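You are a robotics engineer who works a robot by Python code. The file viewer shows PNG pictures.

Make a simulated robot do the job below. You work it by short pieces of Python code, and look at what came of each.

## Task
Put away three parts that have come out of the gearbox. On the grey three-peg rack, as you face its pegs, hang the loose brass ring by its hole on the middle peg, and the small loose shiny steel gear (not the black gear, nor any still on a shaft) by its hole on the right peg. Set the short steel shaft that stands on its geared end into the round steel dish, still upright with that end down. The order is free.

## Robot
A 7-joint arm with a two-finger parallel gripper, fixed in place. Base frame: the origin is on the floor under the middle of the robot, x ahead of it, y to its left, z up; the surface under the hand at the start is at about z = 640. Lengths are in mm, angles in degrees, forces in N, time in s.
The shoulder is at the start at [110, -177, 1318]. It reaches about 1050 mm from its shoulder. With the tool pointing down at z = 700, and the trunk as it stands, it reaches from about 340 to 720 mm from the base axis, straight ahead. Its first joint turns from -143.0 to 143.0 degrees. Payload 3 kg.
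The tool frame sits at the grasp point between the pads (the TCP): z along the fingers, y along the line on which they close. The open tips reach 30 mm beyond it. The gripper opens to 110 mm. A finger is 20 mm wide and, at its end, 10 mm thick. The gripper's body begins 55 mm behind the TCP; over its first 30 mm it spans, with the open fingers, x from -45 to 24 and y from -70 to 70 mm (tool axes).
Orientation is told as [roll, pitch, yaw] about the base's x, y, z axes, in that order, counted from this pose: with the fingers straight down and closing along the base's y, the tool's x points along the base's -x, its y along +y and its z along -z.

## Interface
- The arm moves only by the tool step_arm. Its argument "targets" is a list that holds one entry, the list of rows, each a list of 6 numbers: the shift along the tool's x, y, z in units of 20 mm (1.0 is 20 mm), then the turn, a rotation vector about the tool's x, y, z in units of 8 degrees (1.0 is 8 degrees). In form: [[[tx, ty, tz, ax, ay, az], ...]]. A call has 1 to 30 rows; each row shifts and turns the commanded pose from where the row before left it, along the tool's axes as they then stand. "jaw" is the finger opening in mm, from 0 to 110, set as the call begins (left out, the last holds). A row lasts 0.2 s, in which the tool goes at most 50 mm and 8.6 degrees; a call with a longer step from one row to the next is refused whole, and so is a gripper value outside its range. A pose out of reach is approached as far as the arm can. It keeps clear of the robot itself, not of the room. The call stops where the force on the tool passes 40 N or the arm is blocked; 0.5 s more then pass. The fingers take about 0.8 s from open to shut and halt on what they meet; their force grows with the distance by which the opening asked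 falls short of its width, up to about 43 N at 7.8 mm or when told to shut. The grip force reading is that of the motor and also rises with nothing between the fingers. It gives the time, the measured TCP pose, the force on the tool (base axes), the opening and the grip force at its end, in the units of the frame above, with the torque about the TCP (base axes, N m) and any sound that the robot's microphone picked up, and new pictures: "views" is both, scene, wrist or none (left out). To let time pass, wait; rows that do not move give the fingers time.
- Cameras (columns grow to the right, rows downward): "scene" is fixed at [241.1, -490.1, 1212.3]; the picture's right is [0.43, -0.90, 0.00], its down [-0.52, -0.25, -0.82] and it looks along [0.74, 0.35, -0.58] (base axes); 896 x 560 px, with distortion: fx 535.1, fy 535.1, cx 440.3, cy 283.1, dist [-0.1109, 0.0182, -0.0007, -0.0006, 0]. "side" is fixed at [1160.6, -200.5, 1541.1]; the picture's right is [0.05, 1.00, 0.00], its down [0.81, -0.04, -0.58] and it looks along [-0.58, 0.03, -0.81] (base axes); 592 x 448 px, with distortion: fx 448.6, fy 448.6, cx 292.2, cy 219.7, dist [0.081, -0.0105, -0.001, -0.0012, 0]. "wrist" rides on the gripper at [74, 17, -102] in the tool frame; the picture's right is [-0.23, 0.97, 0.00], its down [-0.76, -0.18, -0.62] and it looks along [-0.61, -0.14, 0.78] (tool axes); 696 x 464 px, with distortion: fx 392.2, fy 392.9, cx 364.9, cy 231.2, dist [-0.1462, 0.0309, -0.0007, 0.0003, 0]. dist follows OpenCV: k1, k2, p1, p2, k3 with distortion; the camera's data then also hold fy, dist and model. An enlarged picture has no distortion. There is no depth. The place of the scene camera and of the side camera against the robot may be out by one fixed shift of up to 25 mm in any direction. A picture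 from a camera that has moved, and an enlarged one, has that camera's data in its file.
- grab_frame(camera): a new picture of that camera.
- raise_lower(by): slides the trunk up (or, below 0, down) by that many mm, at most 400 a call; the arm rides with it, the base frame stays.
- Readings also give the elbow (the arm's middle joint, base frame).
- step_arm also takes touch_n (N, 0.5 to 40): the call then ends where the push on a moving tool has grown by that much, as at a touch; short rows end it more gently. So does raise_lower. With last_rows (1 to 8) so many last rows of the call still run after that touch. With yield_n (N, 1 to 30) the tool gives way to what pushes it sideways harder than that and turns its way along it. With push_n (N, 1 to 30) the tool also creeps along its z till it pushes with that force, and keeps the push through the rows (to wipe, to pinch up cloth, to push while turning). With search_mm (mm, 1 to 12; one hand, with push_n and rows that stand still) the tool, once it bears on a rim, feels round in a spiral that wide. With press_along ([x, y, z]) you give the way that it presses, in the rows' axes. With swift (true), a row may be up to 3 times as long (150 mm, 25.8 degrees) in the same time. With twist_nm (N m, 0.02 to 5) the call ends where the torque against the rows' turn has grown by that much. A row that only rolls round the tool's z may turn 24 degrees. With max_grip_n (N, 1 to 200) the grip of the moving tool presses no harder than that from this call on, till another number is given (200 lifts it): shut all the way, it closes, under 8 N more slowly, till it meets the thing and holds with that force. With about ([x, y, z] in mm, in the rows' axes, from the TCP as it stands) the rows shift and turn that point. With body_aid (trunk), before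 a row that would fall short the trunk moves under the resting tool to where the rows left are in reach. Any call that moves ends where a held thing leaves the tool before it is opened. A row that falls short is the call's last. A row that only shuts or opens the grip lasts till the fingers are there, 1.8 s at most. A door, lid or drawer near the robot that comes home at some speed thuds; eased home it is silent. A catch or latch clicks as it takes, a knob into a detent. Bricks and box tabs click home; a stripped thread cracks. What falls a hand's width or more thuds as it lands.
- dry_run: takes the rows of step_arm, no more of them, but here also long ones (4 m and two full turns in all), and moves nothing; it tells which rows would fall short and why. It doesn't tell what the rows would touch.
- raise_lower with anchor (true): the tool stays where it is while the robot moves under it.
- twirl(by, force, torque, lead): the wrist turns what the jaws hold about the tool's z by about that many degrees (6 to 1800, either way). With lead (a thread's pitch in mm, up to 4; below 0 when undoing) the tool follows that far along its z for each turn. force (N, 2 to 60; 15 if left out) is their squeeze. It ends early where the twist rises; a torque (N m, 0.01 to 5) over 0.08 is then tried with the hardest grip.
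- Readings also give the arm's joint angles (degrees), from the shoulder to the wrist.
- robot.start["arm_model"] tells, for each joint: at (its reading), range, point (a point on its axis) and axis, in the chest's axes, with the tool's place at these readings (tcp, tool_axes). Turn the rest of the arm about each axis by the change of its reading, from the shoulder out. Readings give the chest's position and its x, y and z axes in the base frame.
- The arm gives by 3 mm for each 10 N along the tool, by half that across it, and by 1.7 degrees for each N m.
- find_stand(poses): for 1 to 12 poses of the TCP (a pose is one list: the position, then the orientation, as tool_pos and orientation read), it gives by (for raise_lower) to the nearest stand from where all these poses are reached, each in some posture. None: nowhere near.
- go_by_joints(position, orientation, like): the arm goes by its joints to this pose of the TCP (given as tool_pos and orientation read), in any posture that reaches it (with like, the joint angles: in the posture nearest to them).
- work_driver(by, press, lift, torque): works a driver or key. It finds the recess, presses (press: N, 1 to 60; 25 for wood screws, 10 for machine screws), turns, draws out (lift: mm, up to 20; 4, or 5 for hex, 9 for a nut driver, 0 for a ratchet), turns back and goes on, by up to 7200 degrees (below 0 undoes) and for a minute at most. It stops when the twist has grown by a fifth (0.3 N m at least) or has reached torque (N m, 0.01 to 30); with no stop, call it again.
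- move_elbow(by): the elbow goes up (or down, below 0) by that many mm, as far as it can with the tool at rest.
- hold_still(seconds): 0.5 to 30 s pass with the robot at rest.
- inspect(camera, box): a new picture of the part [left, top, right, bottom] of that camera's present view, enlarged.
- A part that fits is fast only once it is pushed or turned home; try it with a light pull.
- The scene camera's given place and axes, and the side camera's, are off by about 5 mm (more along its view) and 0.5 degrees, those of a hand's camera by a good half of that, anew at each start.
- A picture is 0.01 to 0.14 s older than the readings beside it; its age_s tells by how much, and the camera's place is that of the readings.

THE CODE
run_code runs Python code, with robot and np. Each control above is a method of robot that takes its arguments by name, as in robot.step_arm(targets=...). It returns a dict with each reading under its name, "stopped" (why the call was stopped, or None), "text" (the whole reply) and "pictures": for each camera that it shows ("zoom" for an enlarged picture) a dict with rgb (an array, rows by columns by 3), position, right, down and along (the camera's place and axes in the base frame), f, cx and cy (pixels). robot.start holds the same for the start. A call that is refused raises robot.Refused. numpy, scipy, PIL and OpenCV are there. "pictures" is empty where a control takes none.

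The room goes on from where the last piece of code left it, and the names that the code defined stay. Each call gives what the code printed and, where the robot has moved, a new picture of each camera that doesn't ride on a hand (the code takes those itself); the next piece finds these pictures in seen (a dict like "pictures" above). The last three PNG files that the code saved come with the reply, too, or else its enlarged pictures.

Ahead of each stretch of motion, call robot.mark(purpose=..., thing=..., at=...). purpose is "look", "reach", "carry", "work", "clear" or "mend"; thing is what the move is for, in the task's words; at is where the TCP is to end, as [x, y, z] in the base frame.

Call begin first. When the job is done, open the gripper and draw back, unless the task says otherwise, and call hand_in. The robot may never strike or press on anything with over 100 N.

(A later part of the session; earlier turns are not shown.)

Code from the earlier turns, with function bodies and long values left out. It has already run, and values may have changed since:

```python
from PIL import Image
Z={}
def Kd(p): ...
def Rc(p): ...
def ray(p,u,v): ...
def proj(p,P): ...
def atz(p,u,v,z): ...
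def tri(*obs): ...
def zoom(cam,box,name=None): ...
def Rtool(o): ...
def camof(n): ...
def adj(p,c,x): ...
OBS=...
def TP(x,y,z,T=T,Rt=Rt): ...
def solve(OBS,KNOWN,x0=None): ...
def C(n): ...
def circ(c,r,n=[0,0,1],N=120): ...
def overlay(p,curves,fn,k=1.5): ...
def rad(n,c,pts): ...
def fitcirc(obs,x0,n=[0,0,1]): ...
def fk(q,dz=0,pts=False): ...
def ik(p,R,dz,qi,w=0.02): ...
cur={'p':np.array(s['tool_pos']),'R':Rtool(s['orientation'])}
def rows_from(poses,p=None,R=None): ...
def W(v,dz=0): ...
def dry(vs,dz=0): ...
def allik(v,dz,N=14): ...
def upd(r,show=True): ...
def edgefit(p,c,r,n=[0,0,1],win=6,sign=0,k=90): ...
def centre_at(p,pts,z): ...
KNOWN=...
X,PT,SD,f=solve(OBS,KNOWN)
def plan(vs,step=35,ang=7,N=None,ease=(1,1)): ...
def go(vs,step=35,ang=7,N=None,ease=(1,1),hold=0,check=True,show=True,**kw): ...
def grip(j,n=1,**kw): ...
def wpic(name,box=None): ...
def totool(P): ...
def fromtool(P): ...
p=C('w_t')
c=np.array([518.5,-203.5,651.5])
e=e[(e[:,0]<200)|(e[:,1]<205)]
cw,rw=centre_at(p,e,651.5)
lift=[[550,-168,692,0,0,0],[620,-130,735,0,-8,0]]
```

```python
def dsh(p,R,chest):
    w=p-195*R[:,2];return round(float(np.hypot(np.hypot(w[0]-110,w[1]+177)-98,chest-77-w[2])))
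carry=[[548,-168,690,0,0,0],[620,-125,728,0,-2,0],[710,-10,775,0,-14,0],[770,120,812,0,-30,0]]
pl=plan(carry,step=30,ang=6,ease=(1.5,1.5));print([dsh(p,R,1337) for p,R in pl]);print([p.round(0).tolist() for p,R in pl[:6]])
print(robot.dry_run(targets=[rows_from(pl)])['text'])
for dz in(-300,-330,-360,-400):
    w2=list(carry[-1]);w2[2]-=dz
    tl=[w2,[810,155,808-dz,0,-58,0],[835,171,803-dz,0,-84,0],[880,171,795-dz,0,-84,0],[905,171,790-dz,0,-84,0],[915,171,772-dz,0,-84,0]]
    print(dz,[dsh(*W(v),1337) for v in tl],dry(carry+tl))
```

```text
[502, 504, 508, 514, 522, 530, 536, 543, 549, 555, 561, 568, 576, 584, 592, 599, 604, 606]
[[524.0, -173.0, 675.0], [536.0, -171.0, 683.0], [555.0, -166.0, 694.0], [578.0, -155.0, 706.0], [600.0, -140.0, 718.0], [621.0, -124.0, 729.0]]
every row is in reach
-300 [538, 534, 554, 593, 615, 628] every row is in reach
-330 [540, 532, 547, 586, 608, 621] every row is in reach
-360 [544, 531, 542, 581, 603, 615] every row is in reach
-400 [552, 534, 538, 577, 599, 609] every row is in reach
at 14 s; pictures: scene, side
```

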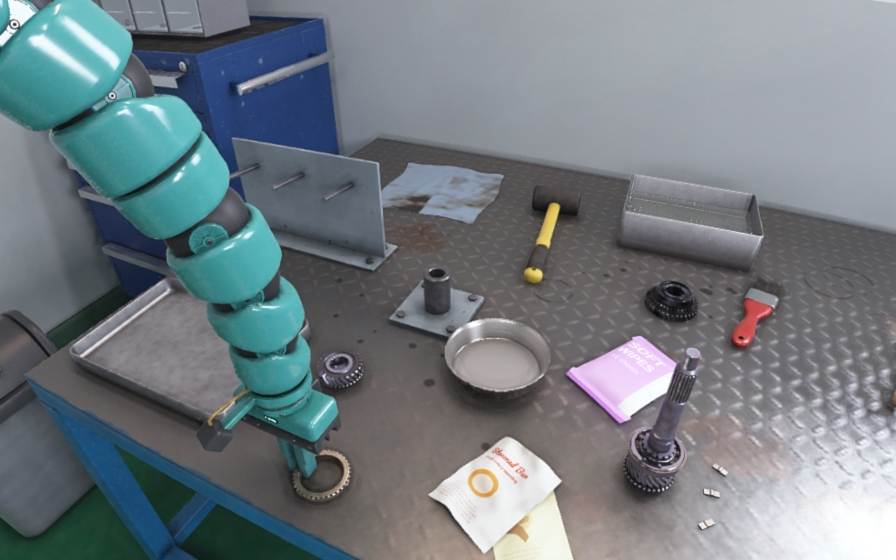

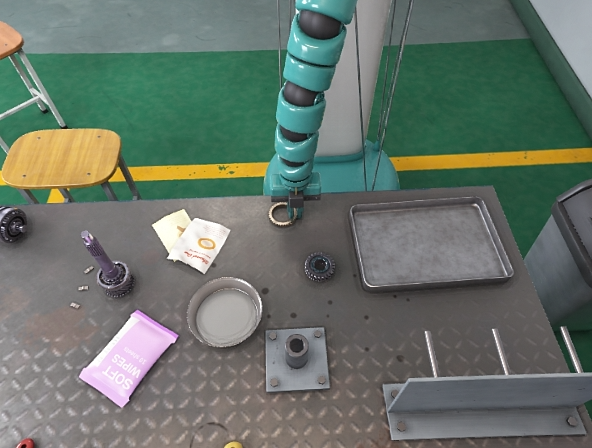

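```python
robot.mark(purpose='carry',thing='brass ring',at=[910,171,775])
r=go(carry,step=30,ang=6,ease=(1.5,1.5))
zoom('wrist',[200,40,560,300],'w_t');Z['w_c1']=robot.grab_frame(camera='wrist')['pictures']['wrist'];Image.fromarray(Z['w_c1']['rgb']).save('w_c1.png')
```

```text
time: 18.4
tool_pos: [768.1, 120.4, 811.4]
orientation: [-0.2, -30.2, -0.2]
wrist_force: [-0.8, -0.3, -2.1]
torque: [0.05, 0.02, -0.03]
opening: 8.4
grip_force: 30.7
joint angles: [-57.9, 21.9, 17.9, 1.1, 0.2, -15.7, 28.0]
elbow: [457.5, 53.3, 1098.2]
joints allow a turn about the tool's z of: [140.0, -200.0]
trunk travel left (down, up): [-729.0, 161.0]
chest position: [2.5, -0.7, 1333.0]
chest axes: [[1.0, 0.0, -0.002], [0.0, 1.0, 0.0002], [0.002, -0.0002, 1.0]]
at 18 s; pictures: scene, side, w_t.png, w_c1.png
```

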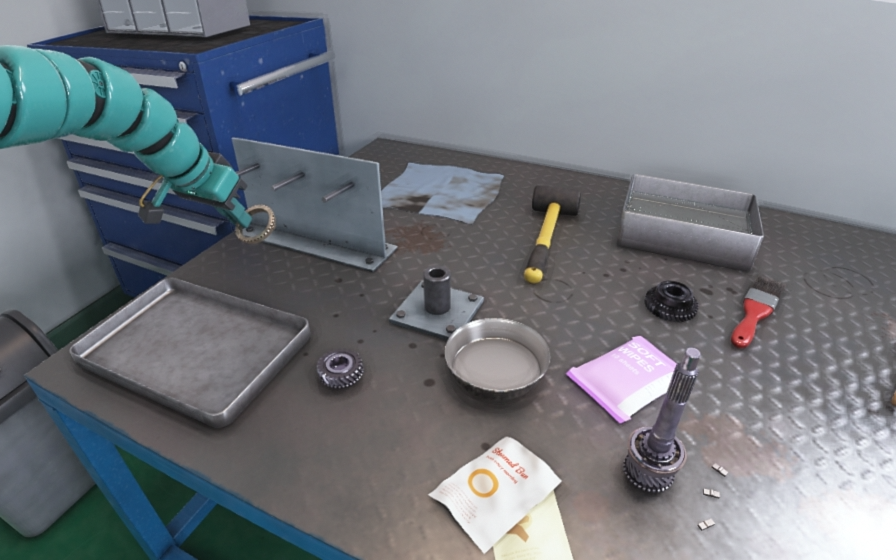

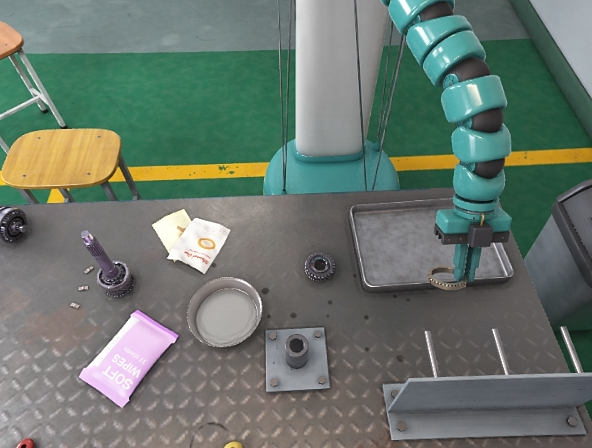

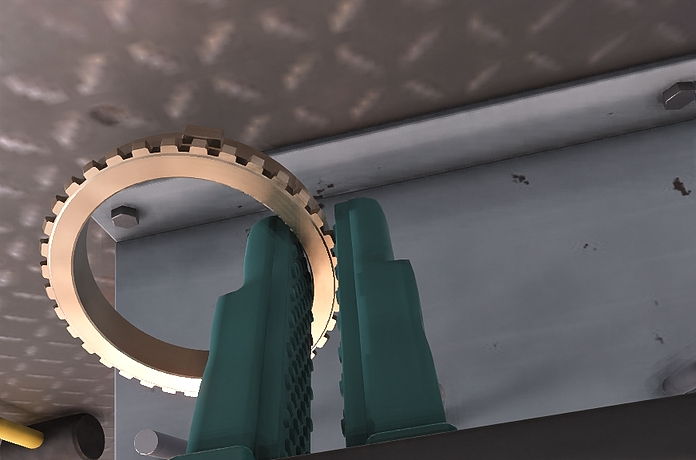

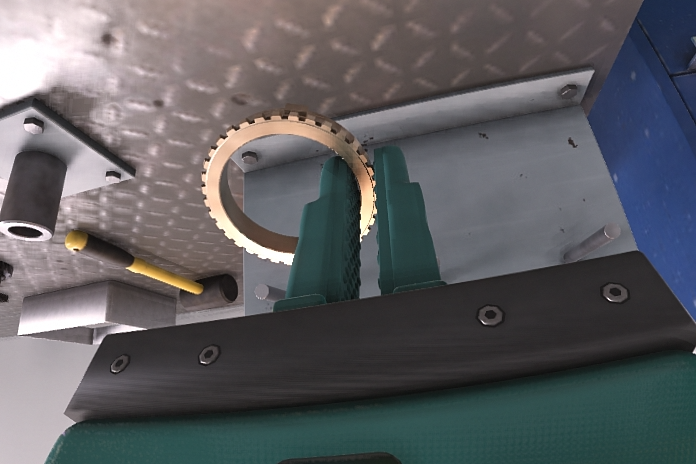

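```python
Z['w_c1z']=Z['w_t']
for n in['pegR','pegL','rbFR','rbFL','bush','pb2']: print(n,proj(C('w_c1'),PT[n]),proj(C('w_c1z'),PT[n]))
zoom('wrist',[520,60,660,270],'w_c1y')
r=upd(robot.raise_lower(by=-360,anchor=True))
```

```text
pegR [[263.61 290.03]] [[149.08 439.44]]
pegL [[615.1  230.07]] [[761.33 338.83]]
rbFR [[250.63 157.78]] [[126.44 216.84]]
rbFL [[570.95  92.11]] [[682.81  95.94]]
bush [[ 26.03 229.79]] [[-313.46  338.46]]
pb2 [[ 33.76 125.97]] [[-302.23  143.96]]
time: 24.4
tool_pos: [768.0, 120.3, 811.5]
orientation: [-0.2, -30.1, -0.2]
wrist_force: [0.4, 0.3, -0.7]
torque: [0.01, -0.01, 0.01]
opening: 8.4
grip_force: 31.3
joint angles: [-66.6, 27.6, 26.4, 11.1, -2.3, -33.7, 14.5]
elbow: [460.3, 68.1, 923.9]
trunk travel left (down, up): [-369.0, 521.0]
chest position: [2.3, 0.7, 979.7]
chest axes: [[1.0, 0.0, -0.002], [0.0, 1.0, 0.0001], [0.002, -0.0001, 1.0]]
at 24 s; pictures: scene, side, w_c1y.png
```

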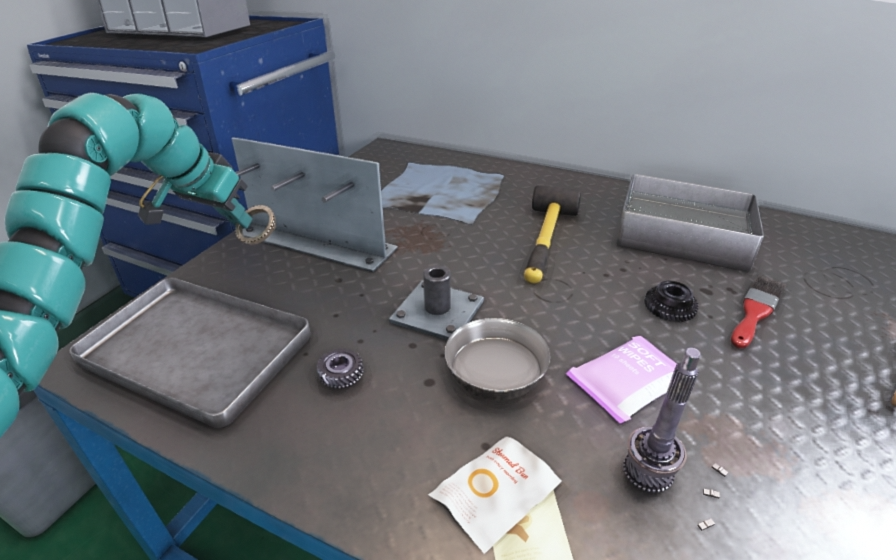

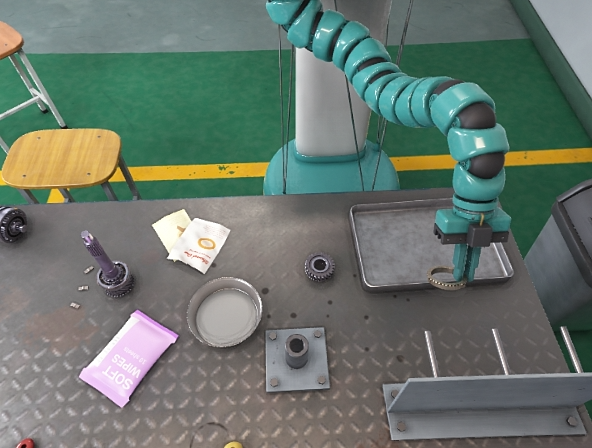

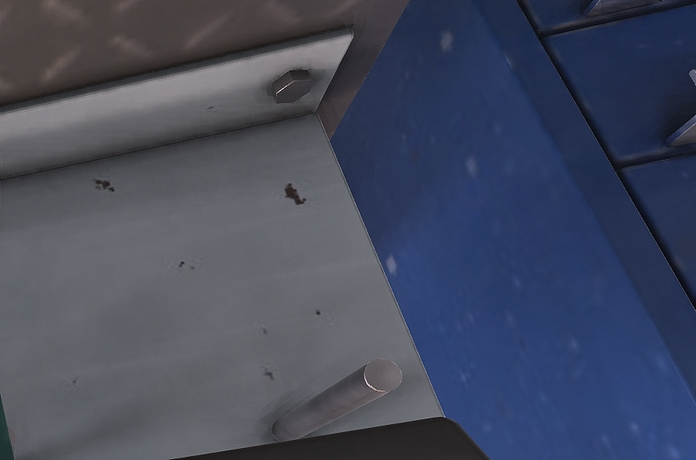

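```python
OBS['pegR'].append(('w_c1z',146,442));OBS['pegL'].append(('w_c1y',383,376));OBS['rbFR'].append(('w_c1z',124,217));OBS['rbFL'].append(('w_c1y',293,90));OBS['rcFL'].append(('w_c1y',353,32))
X,PT,SD,f=solve(OBS,KNOWN);print(X[:3],X[3:21].reshape(3,6),X[21],f.cost)
for n in ['ring','gear','shaft','pegR','pegM','pegL','rcFL','rtop']: print(n,PT[n].round(1),SD[n].round(1),[(proj(C(a),PT[n])[0]-[u,v]).round(1).tolist() for a,u,v in OBS[n]])
pb={n:(lambda o,r:(o+r*(PT[n][1]-o[1])/r[1]))(*ray(C('sc_rack'),u,v)) for n,u,v in [('pegR',603,235),('pegM',431,199)]};print(pb)
Rh=Rtool([0,-84,0]);ax=Rh[:,2];dn=Rh[:,0]
def hangpose(peg,partT,depth,drop):
    return list(PT[peg]+ax*depth+dn*drop-Rh@partT)+[0,-84,0]
ringM=np.array([1.1,-31.6,25.4])
pre=hangpose('pegM',ringM,-22,10);print(pre)
print(dry([[808,152,803,0,-58,0],pre,hangpose('pegM',ringM,48,10),hangpose('pegM',ringM,48,24)]))
r=go([[808,152,803,0,-58,0],pre],step=25,ang=7)
wpic('w_p1',[200,40,560,300]);Image.fromarray(Z['w_p1']['rgb']).save('w_p1.png')
zoom('scene',[220,140,340,240],'sc_p1');zoom('side',[450,280,560,390],'si_p1')
```

```text
[ -3.44 -12.17 -10.7 ] [[-1.45  0.48 -3.82  0.3   0.24 -0.52]
 [-1.01  2.02 -1.06  0.21 -0.1  -0.4 ]
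 [-2.03 -1.15 -2.52  0.29 -0.09 -0.1 ]] 640.9054934266076 20.675860443864202
ring [ 571.5 -183.9  651.7] [0.5 0.4 0.8] [[0.0, -1.4], [0.8, -1.6], [-0.2, 0.2], [-0.1, 0.9]]
gear [ 673.5 -129.   667.6] [0.6 0.6 0.8] [[0.1, -0.3], [-0.3, -0.2], [0.4, -0.3]]
shaft [ 685.  -564.3  844.8] [1.2 0.8 1.3] [[-0.7, 0.1], [-0.9, -0.0]]
pegR [885.3  26.  799.5] [0.8 0.6 0.6] [[-0.0, -0.5], [-1.2, -0.3], [0.6, -0.3]]
pegM [886.2 138.9 799.3] [0.9 0.9 1. ] [[-0.5, -0.2], [-0.5, 0.5]]
pegL [886.4 249.9 799.4] [0.9 0.7 0.7] [[0.4, -0.0], [-0.4, 0.1], [0.3, 0.0]]
rcFL [928.2 307.4 644.5] [1.4 1.2 1.4] [[0.7, 0.3], [-0.6, 0.3], [0.8, -0.1]]
rtop [972.3 -32.  841.4] [1.  0.9 1.1] [[-0.4, -0.1], [-0.4, 0.2]]
{'pegR': array([971.67,  26.05, 790.29]), 'pegM': array([972.69, 138.9 , 790.08])}
[np.float64(838.153858898063), np.float64(170.49993811872704), np.float64(795.376297418371), 0, -84, 0]
every row is in reach
time: 27.4
tool_pos: [839.1, 170.0, 794.4]
orientation: [-1.3, -84.0, 1.2]
wrist_force: [-0.4, 0.1, -2.2]
torque: [0.01, 0.01, 0.04]
opening: 8.4
grip_force: 31.7
joint angles: [-71.1, 18.5, 25.4, 10.8, -31.1, -13.8, 54.7]
elbow: [423.1, 63.7, 765.1]
joints allow a turn about the tool's z of: [120.0, -310.0]
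trunk travel left (down, up): [-369.0, 521.0]
chest position: [2.2, 0.7, 979.8]
chest axes: [[1.0, 0.0, -0.0019], [0.0, 1.0, 0.0001], [0.0019, -0.0001, 1.0]]
at 27 s; pictures: scene, side, w_p1.png, sc_p1.png, si_p1.png
```

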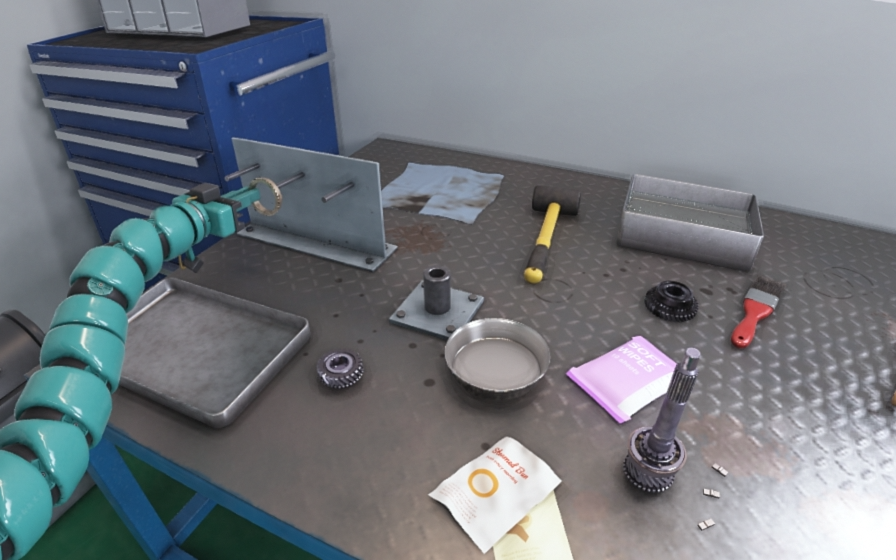

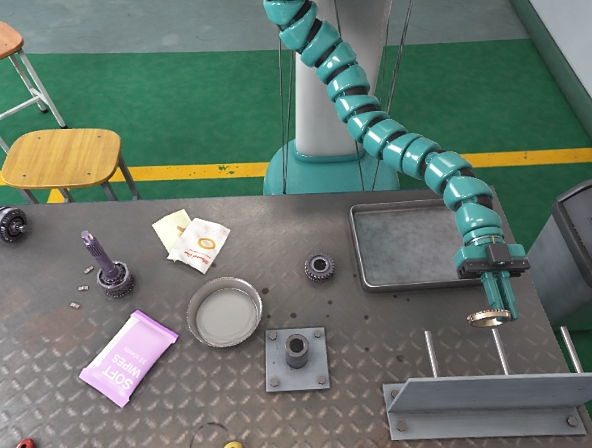

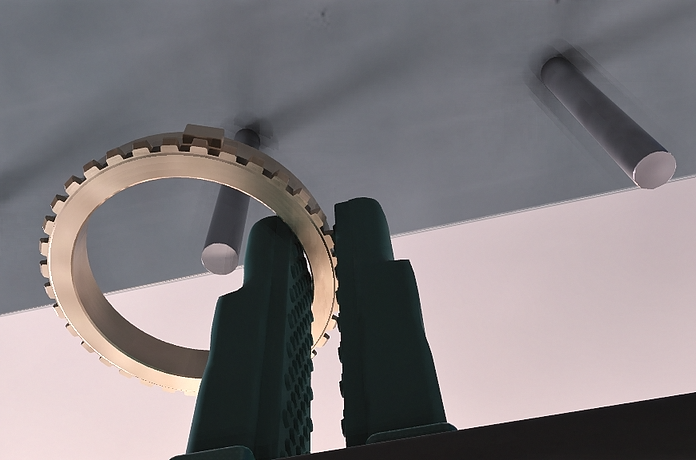

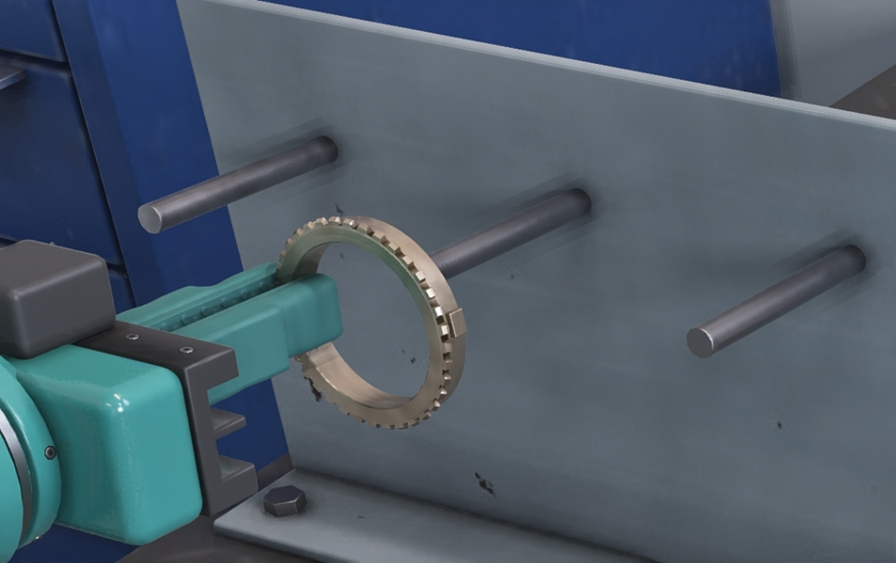

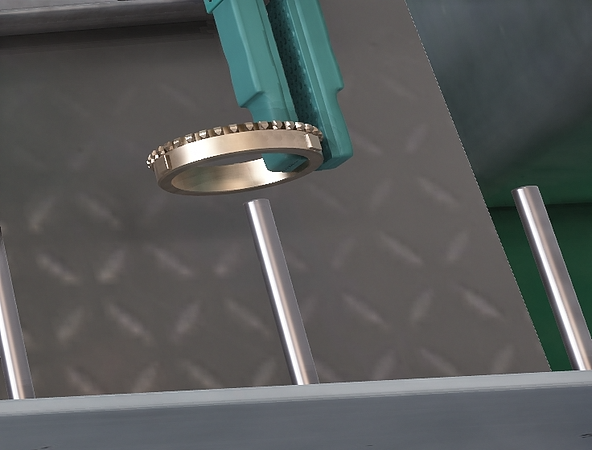

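```python
print(proj(C('w_p1'),[PT['pegM'],PT['pegL'],pb['pegM']]))
OBS['pegM'].append(('w_p1',220,259));OBS['pegL'].append(('w_p1',654,170))
OBS['baseM']=[('w_p1',247,141),('sc_rack',431,199),('sc_p1',578,201)];OBS['baseL']=[('w_p1',556,70),('sc_rack',271,166),('sc_p1',327,149)]
X,PT,SD,f=solve(OBS,KNOWN);print(f.cost)
for n in ['gear','shaft','pegR','pegM','pegL','baseM','baseL']: print(n,PT[n].round(1),SD[n].round(1),[(proj(C(a),PT[n])[0]-[u,v]).round(1).tolist() for a,u,v in OBS[n]])
off=totool(PT['pegM'])-ringM;print('peg rel. ring',off)
if np.hypot(off[0]+10,off[1])<5:
    r=go([hangpose('pegM',ringM,10,10),hangpose('pegM',ringM,52,14)],step=14)
    print('peg rel. ring',totool(PT['pegM']+ax*52)-ringM)
    wpic('w_p2',[200,40,560,300]);zoom('scene',[220,140,340,240],'sc_p1')
```

```text
[[221.46 256.57]
 [649.62 169.12]
 [248.05 134.63]]
24.10941126076338
gear [ 673.4 -128.9  667.6] [0.6 0.6 0.8] [[0.0, -0.3], [-0.4, -0.2], [0.4, -0.2]]
shaft [ 685.1 -564.1  844.6] [1.2 0.8 1.3] [[-0.7, 0.1], [-0.9, -0.0]]
pegR [885.   26.2 799.4] [0.7 0.6 0.6] [[0.0, -0.4], [-1.2, -0.4], [0.7, -0.2]]
pegM [885.7 138.5 799.4] [0.7 0.5 0.6] [[-0.0, -0.3], [-1.2, 0.0], [0.5, -0.1]]
pegL [886.  250.4 799.2] [0.6 0.6 0.5] [[0.0, 0.2], [0.0, -0.0], [2.0, -0.3], [-1.8, -0.3]]
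baseM [970.1 138.3 791.3] [0.9 0.6 0.6] [[-0.1, -0.1], [-1.7, -0.3], [0.9, 0.1]]
baseL [970.9 250.7 791.1] [1.  0.7 0.6] [[-0.9, -0.6], [-0.3, -0.3], [-0.7, -0.4]]
peg rel. ring [-10.91   0.21  20.5 ]
time: 29.4
tool_pos: [911.8, 171.5, 785.2]
orientation: [2.0, -84.2, -1.8]
wrist_force: [-0.3, 1.2, -0.3]
torque: [0.06, 0.03, -0.03]
opening: 8.4
grip_force: 31.4
joint angles: [-47.0, 24.2, 9.8, 5.2, -65.3, -10.0, 71.6]
elbow: [483.7, 78.9, 800.1]
joints allow a turn about the tool's z of: [100.0, -300.0]
trunk travel left (down, up): [-369.0, 521.0]
chest position: [2.5, 0.8, 979.8]
chest axes: [[1.0, 0.0001, -0.0023], [-0.0001, 1.0, 0.0], [0.0023, 0.0, 1.0]]
peg rel. ring [-12.55  -1.41  -0.91]
at 29 s; pictures: scene, side, sc_p1.png
```

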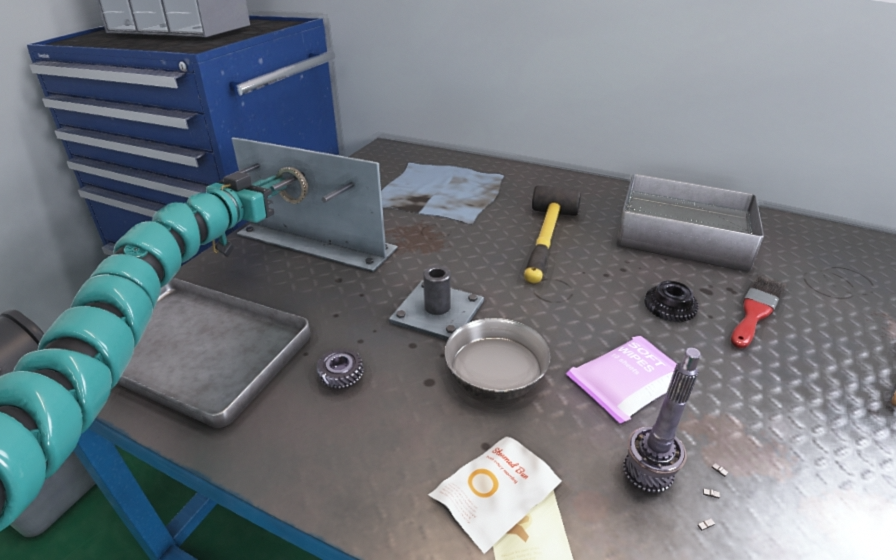

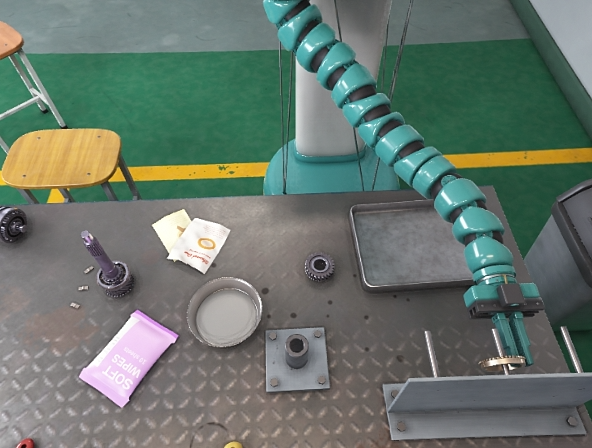

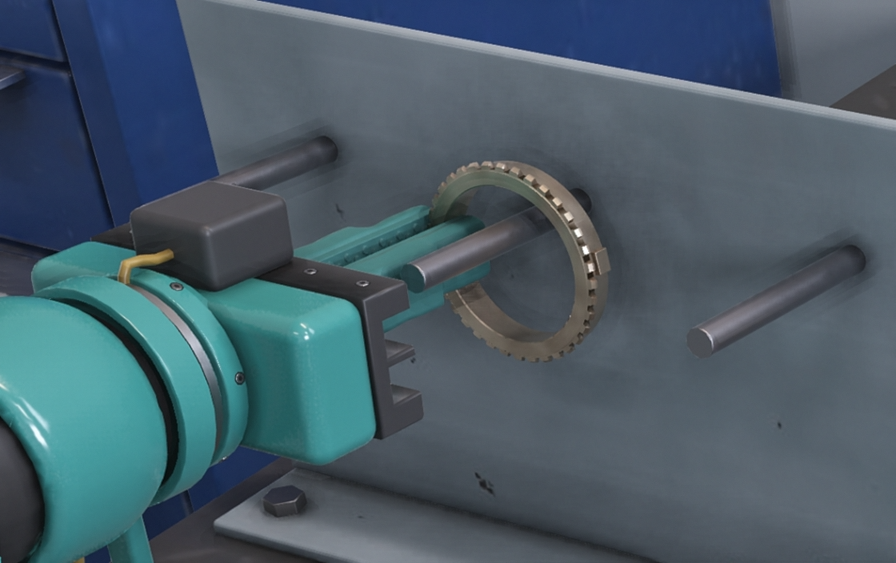

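```python
r=go([hangpose('pegM',ringM,52,22.3)],N=4,touch_n=2.5)
print('peg rel. ring',totool(PT['pegM']+ax*52)-ringM)
zoom('wrist',[200,40,560,300],'w_t');zoom('scene',[220,140,340,240],'sc_p1')
```

```text
time: 30.6
tool_pos: [910.7, 168.9, 775.4]
orientation: [1.0, -83.6, -0.6]
wrist_force: [0.2, -0.1, -1.7]
torque: [0.05, 0.01, 0.03]
opening: 8.4
grip_force: 30.5
joint angles: [-47.4, 23.9, 10.1, 5.3, -64.0, -9.9, 70.9]
elbow: [479.7, 79.2, 796.0]
joints allow a turn about the tool's z of: [100.0, -310.0]
trunk travel left (down, up): [-369.0, 521.0]
chest position: [2.5, 0.7, 979.8]
chest axes: [[1.0, 0.0, -0.0023], [0.0, 1.0, 0.0001], [0.0023, -0.0001, 1.0]]
peg rel. ring [-22.6    1.1   -1.12]
at 31 s; pictures: scene, side, w_t.png, sc_p1.png
```

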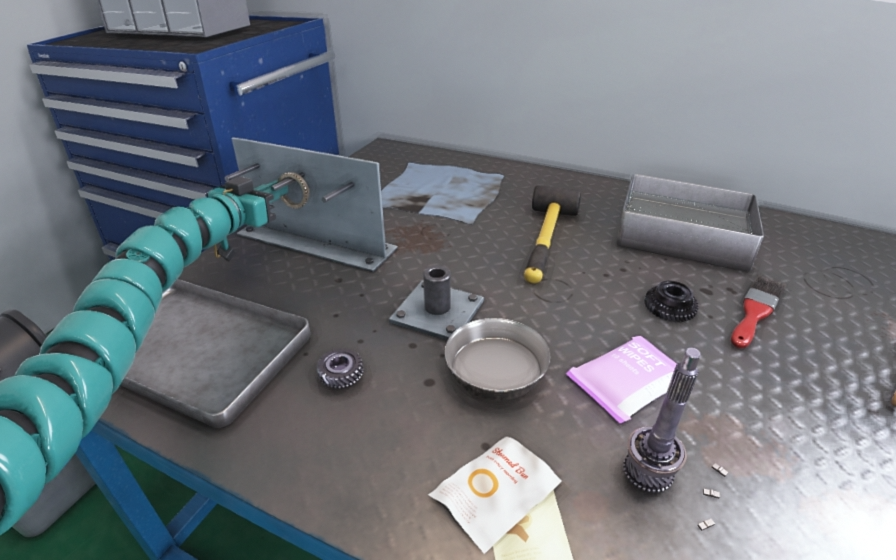

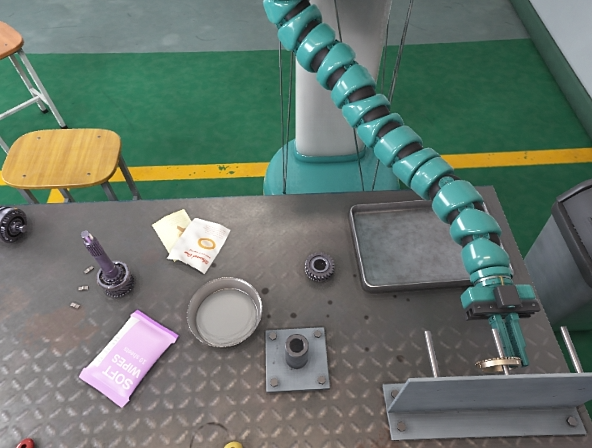

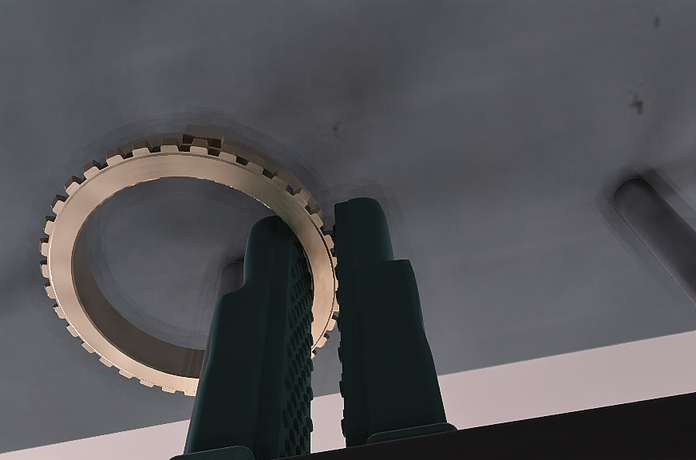

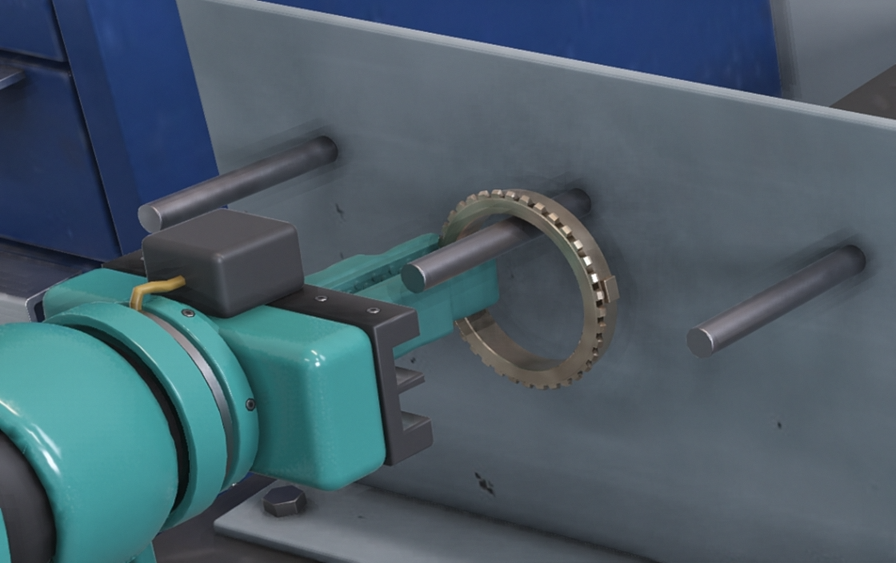

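```python
back=list(cur['p']-ax*75)+[0,-84,0]
robot.mark(purpose='clear',thing='brass ring',at=[float(a) for a in back[:3]])
r=grip(24)
r=go([back],step=20)
zoom('wrist',[200,40,560,300],'w_t');zoom('scene',[220,140,340,240],'sc_p1')
```

```text
time: 31.1
tool_pos: [910.9, 168.8, 775.4]
orientation: [-3.2, -83.8, 3.4]
wrist_force: [0.1, -0.3, 0.8]
mean force: [-0.04, -0.29, -0.32]
torque: [-0.01, 0.0, 0.0]
opening: 24.4
grip_force: 0.1
joint angles: [-47.1, 23.9, 9.9, 5.3, -64.7, -9.9, 71.1]
elbow: [476.5, 76.3, 788.5]
joints allow a turn about the tool's z of: [100.0, -310.0]
trunk travel left (down, up): [-369.0, 521.0]
chest position: [2.4, 0.7, 979.8]
chest axes: [[1.0, 0.0, -0.0021], [0.0, 1.0, 0.0001], [0.0021, -0.0001, 1.0]]
time: 33.0
tool_pos: [835.3, 171.1, 784.5]
orientation: [3.4, -83.9, -3.0]
wrist_force: [-0.1, 0.1, -1.0]
torque: [0.03, 0.01, 0.01]
opening: 24.4
grip_force: 0.1
joint angles: [-61.7, 17.5, 19.3, 13.6, -34.1, -15.5, 53.2]
elbow: [426.0, 52.9, 743.2]
joints allow a turn about the tool's z of: [120.0, -310.0]
trunk travel left (down, up): [-369.0, 521.0]
chest position: [1.7, -0.7, 977.0]
chest axes: [[1.0, 0.0001, -0.0018], [-0.0001, 1.0, 0.0001], [0.0018, -0.0001, 1.0]]
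at 33 s; pictures: scene, side, w_t.png, sc_p1.png
```

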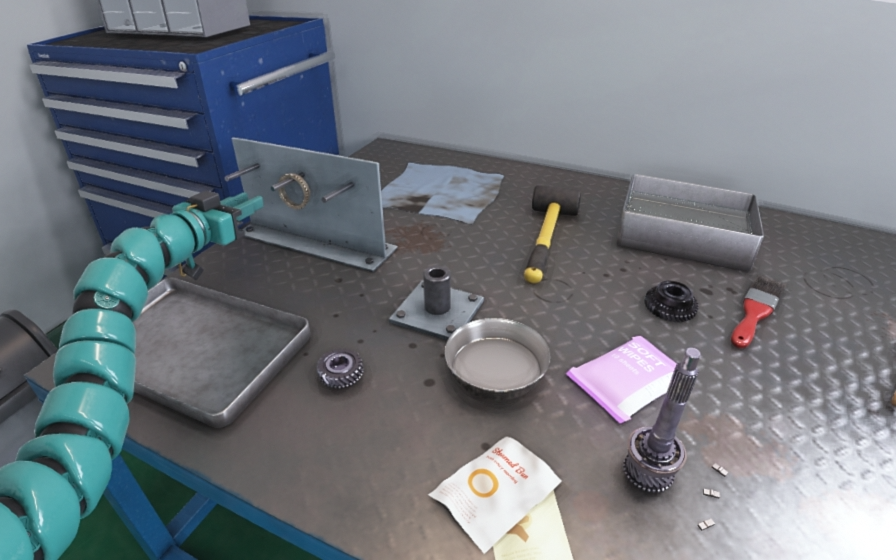

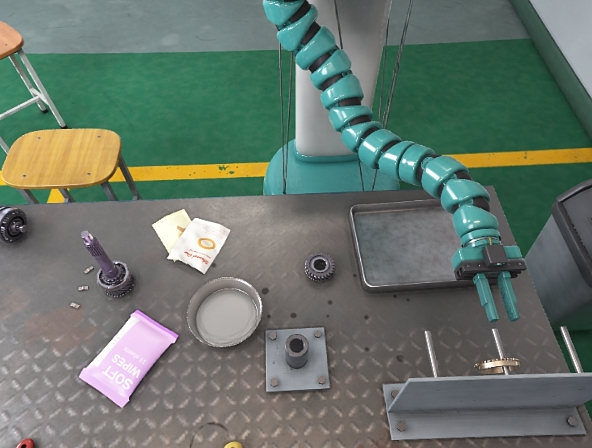

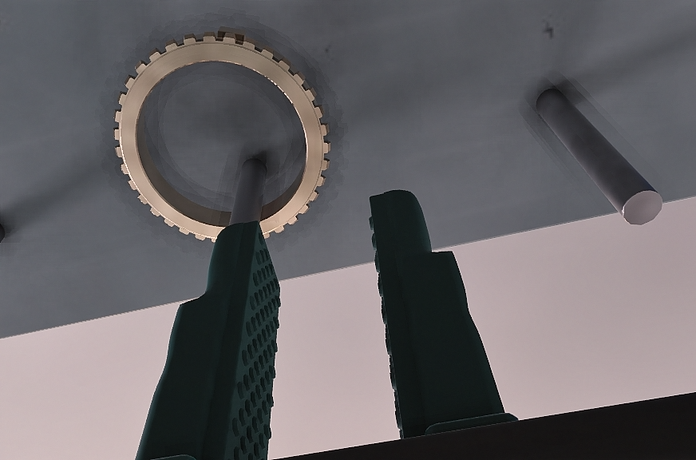

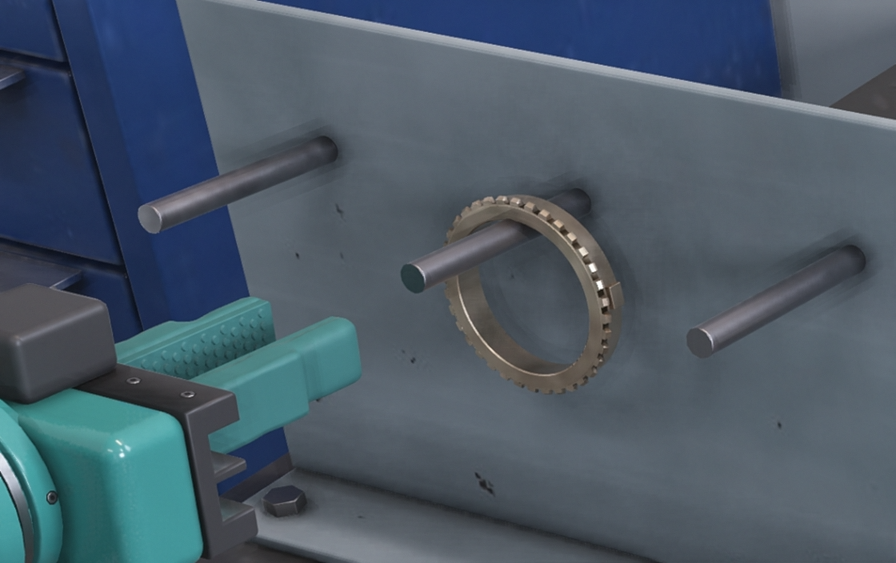

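```python
g=PT['gear'];gearM=np.array([0,0,16.])
toG=[[790,90,785,0,-55,0],[710,-60,765,0,-15,0],[g[0],g[1],722,0,0,0]]
aft=[[g[0],g[1],672,0,0,0],[g[0]+3,g[1]+2,705,0,0,0],[730,-70,770,0,-30,0],[800,0,800,0,-68,0],hangpose('pegR',gearM,-30,0),hangpose('pegR',gearM,52,0),hangpose('pegR',gearM,52,9)]
for dz in(130,160,180,200,230):
    here=list(cur['p'])+[0,-84,0]
    print(dz,[dsh(*W(v),978+dz) for v in toG+aft],dry([here]+toG+aft,dz))
```

```text
130 [505, 470, 481, 495, 489, 445, 469, 518, 592, 594] would fall short: row 4 (row 4: joint 3, 6 at its end (1 is at the shoulder); short by 23.0 mm and 4.0 degrees; another posture of the arm reaches the last pose; with body_aid the robot looks for a place from which the rows are in reach)
160 [514, 476, 489, 506, 497, 452, 479, 530, 603, 606] every row is in reach
180 [520, 481, 495, 514, 504, 458, 488, 539, 612, 615] every row is in reach
200 [528, 487, 502, 523, 512, 465, 497, 549, 621, 624] every row is in reach
230 [540, 497, 514, 537, 524, 476, 511, 565, 635, 639] would fall short: row 10, 11 (row 10: the arm can't take that pose from this posture; short by 3.0 mm and 0.0 degrees; the last pose is in reach with the trunk moved by -50.0 mm; with body_aid the robot looks for a place from which the rows are in reach)
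at 33 s; pictures: scene, side
```

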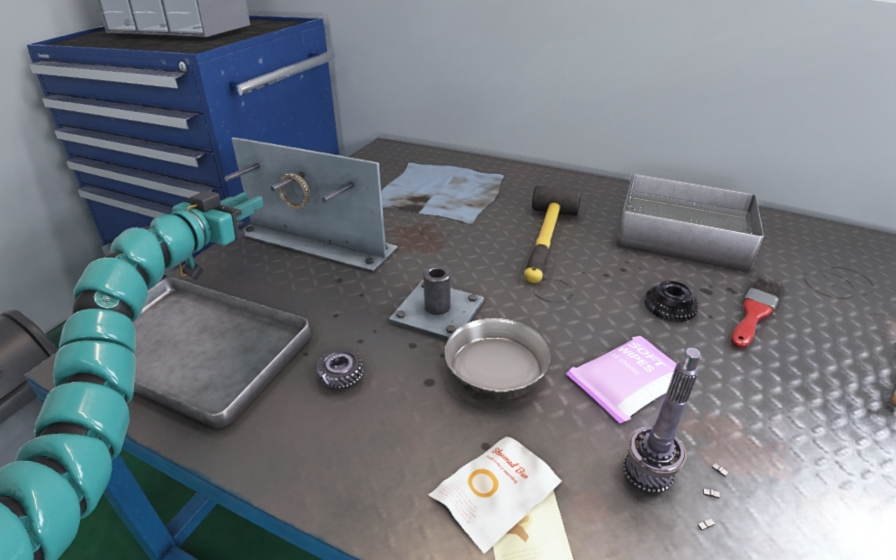

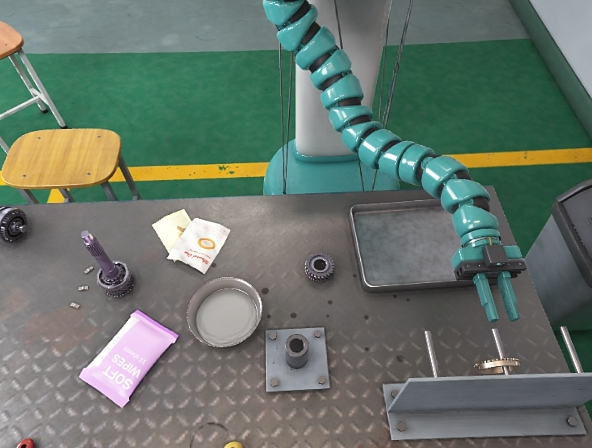

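```python
robot.mark(purpose='reach',thing='small shiny steel gear',at=[float(g[0]),float(g[1]),673])
r=upd(robot.raise_lower(by=190,anchor=True))
toG=[[790,90,785,0,-55,0],[712,-60,765,0,-17,0],[g[0]+2,g[1]+6,730,0,-1,0],[g[0],g[1],712,0,0,0]]
r=go(toG,step=32,ang=7,jaw=88)
p=wpic('w_g1',[250,40,480,230]);poseg=(cur['p'].copy(),cur['R'].copy())
overlay(p,[circ(g,14.2),circ(g,32.2)],'a.png',1.5);zoom('scene',[280,310,400,410],'sc_t')
```

```text
time: 36.5
tool_pos: [835.2, 171.2, 784.2]
orientation: [3.5, -83.9, -3.5]
wrist_force: [-0.2, 0.4, 0.1]
torque: [0.0, 0.01, 0.03]
opening: 24.4
grip_force: 0.0
joint angles: [-49.2, 17.9, 7.6, 5.3, -90.5, -11.7, 106.1]
elbow: [416.3, 63.7, 858.9]
trunk travel left (down, up): [-559.0, 331.0]
chest position: [2.3, 0.2, 1165.9]
chest axes: [[1.0, 0.0, -0.0018], [0.0, 1.0, 0.0001], [0.0018, -0.0001, 1.0]]
time: 40.7
tool_pos: [672.9, -131.0, 712.1]
orientation: [-0.2, 0.0, 0.2]
wrist_force: [-0.1, 0.1, 0.3]
torque: [-0.02, -0.02, 0.02]
opening: 87.6
grip_force: 0.1
joint angles: [-31.4, 12.9, 24.4, 17.7, 40.0, -38.2, 15.3]
elbow: [461.0, -184.5, 920.2]
joints allow a turn about the tool's z of: [160.0, -180.0]
trunk travel left (down, up): [-559.0, 331.0]
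chest position: [2.1, 0.3, 1186.7]
chest axes: [[1.0, 0.0, -0.0019], [0.0, 1.0, 0.0012], [0.0019, -0.0012, 1.0]]
at 41 s; pictures: scene, side, a.png, sc_t.png
```

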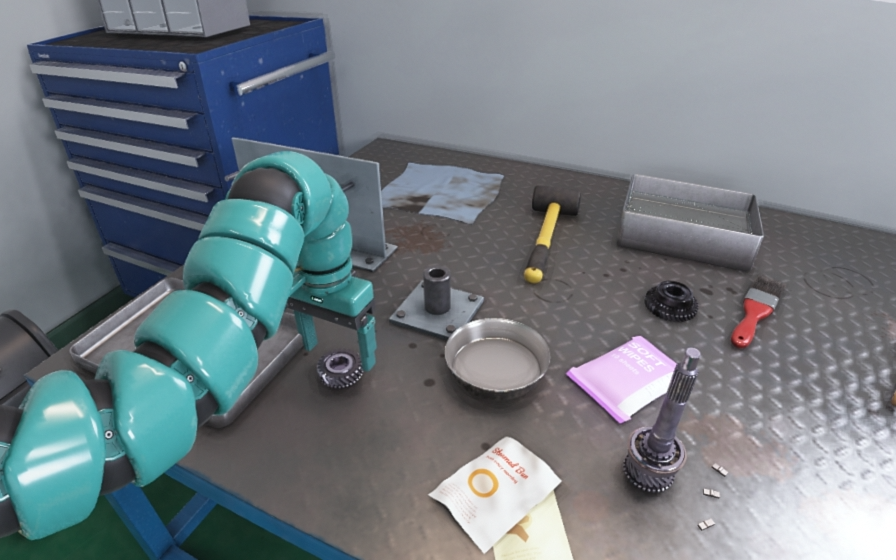

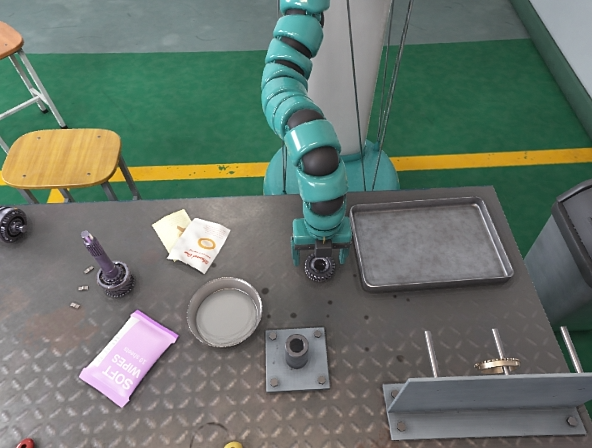

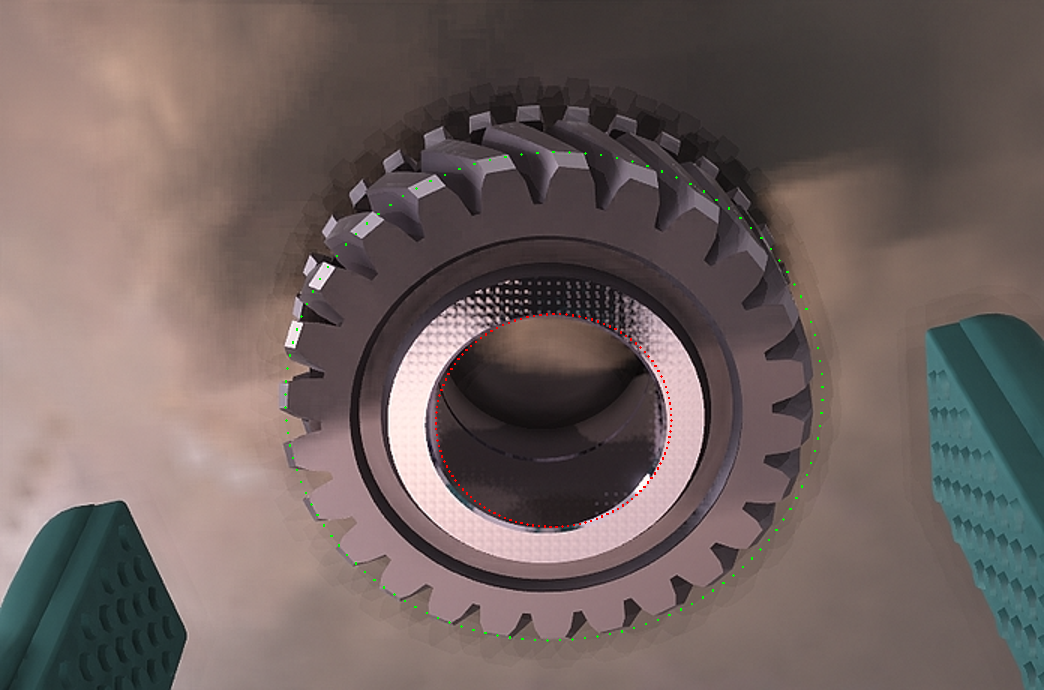

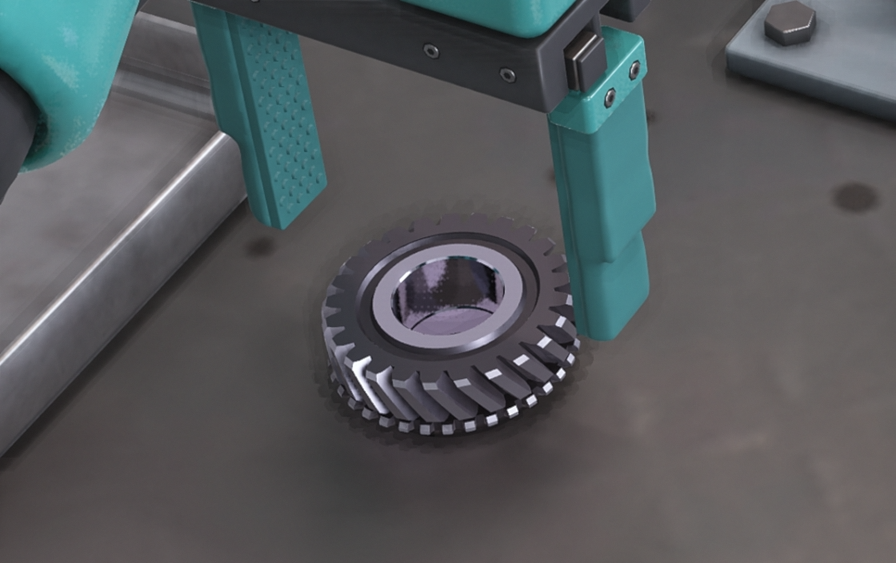

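```python
e=edgefit(p,g+[0,-.8,0],19.3,win=6,sign=-1);cg,rg=centre_at(p,e,g[2]);print(cg,rg)
sd=adj(seen['side'],1,X);print('tray edge',atz(sd,358,262,665),atz(sd,362,284,665))
r=go([[cg[0],cg[1],673.5,0,0,0]],step=13,jaw=80)
print('gear in tool',totool(cg))
p=wpic('w_g2',[220,60,540,300]);overlay(p,[circ(cg,19.3),circ(cg,32.2)],'a.png',1.5);zoom('scene',[280,310,400,410],'sc_t')
```

```text
[ 673.66 -129.95  667.56] 19.123316491964957
tray edge [669.77 -43.91 665.  ] [723.86 -42.94 665.  ]
time: 42.0
tool_pos: [673.4, -127.6, 674.1]
orientation: [0.3, 0.0, 0.1]
wrist_force: [0.6, 0.3, 0.4]
torque: [-0.03, 0.02, -0.03]
opening: 80.1
grip_force: 0.0
joint angles: [-32.8, 12.6, 23.3, 16.0, 37.4, -36.0, 13.3]
elbow: [459.1, -180.4, 902.8]
joints allow a turn about the tool's z of: [170.0, -180.0]
trunk travel left (down, up): [-579.0, 311.0]
chest position: [2.1, 0.2, 1186.7]
chest axes: [[1.0, 0.0, -0.0019], [0.0, 1.0, 0.0012], [0.0019, -0.0012, 1.0]]
gear in tool [-0.26 -2.39  6.53]
at 42 s; pictures: scene, side, a.png, sc_t.png
```

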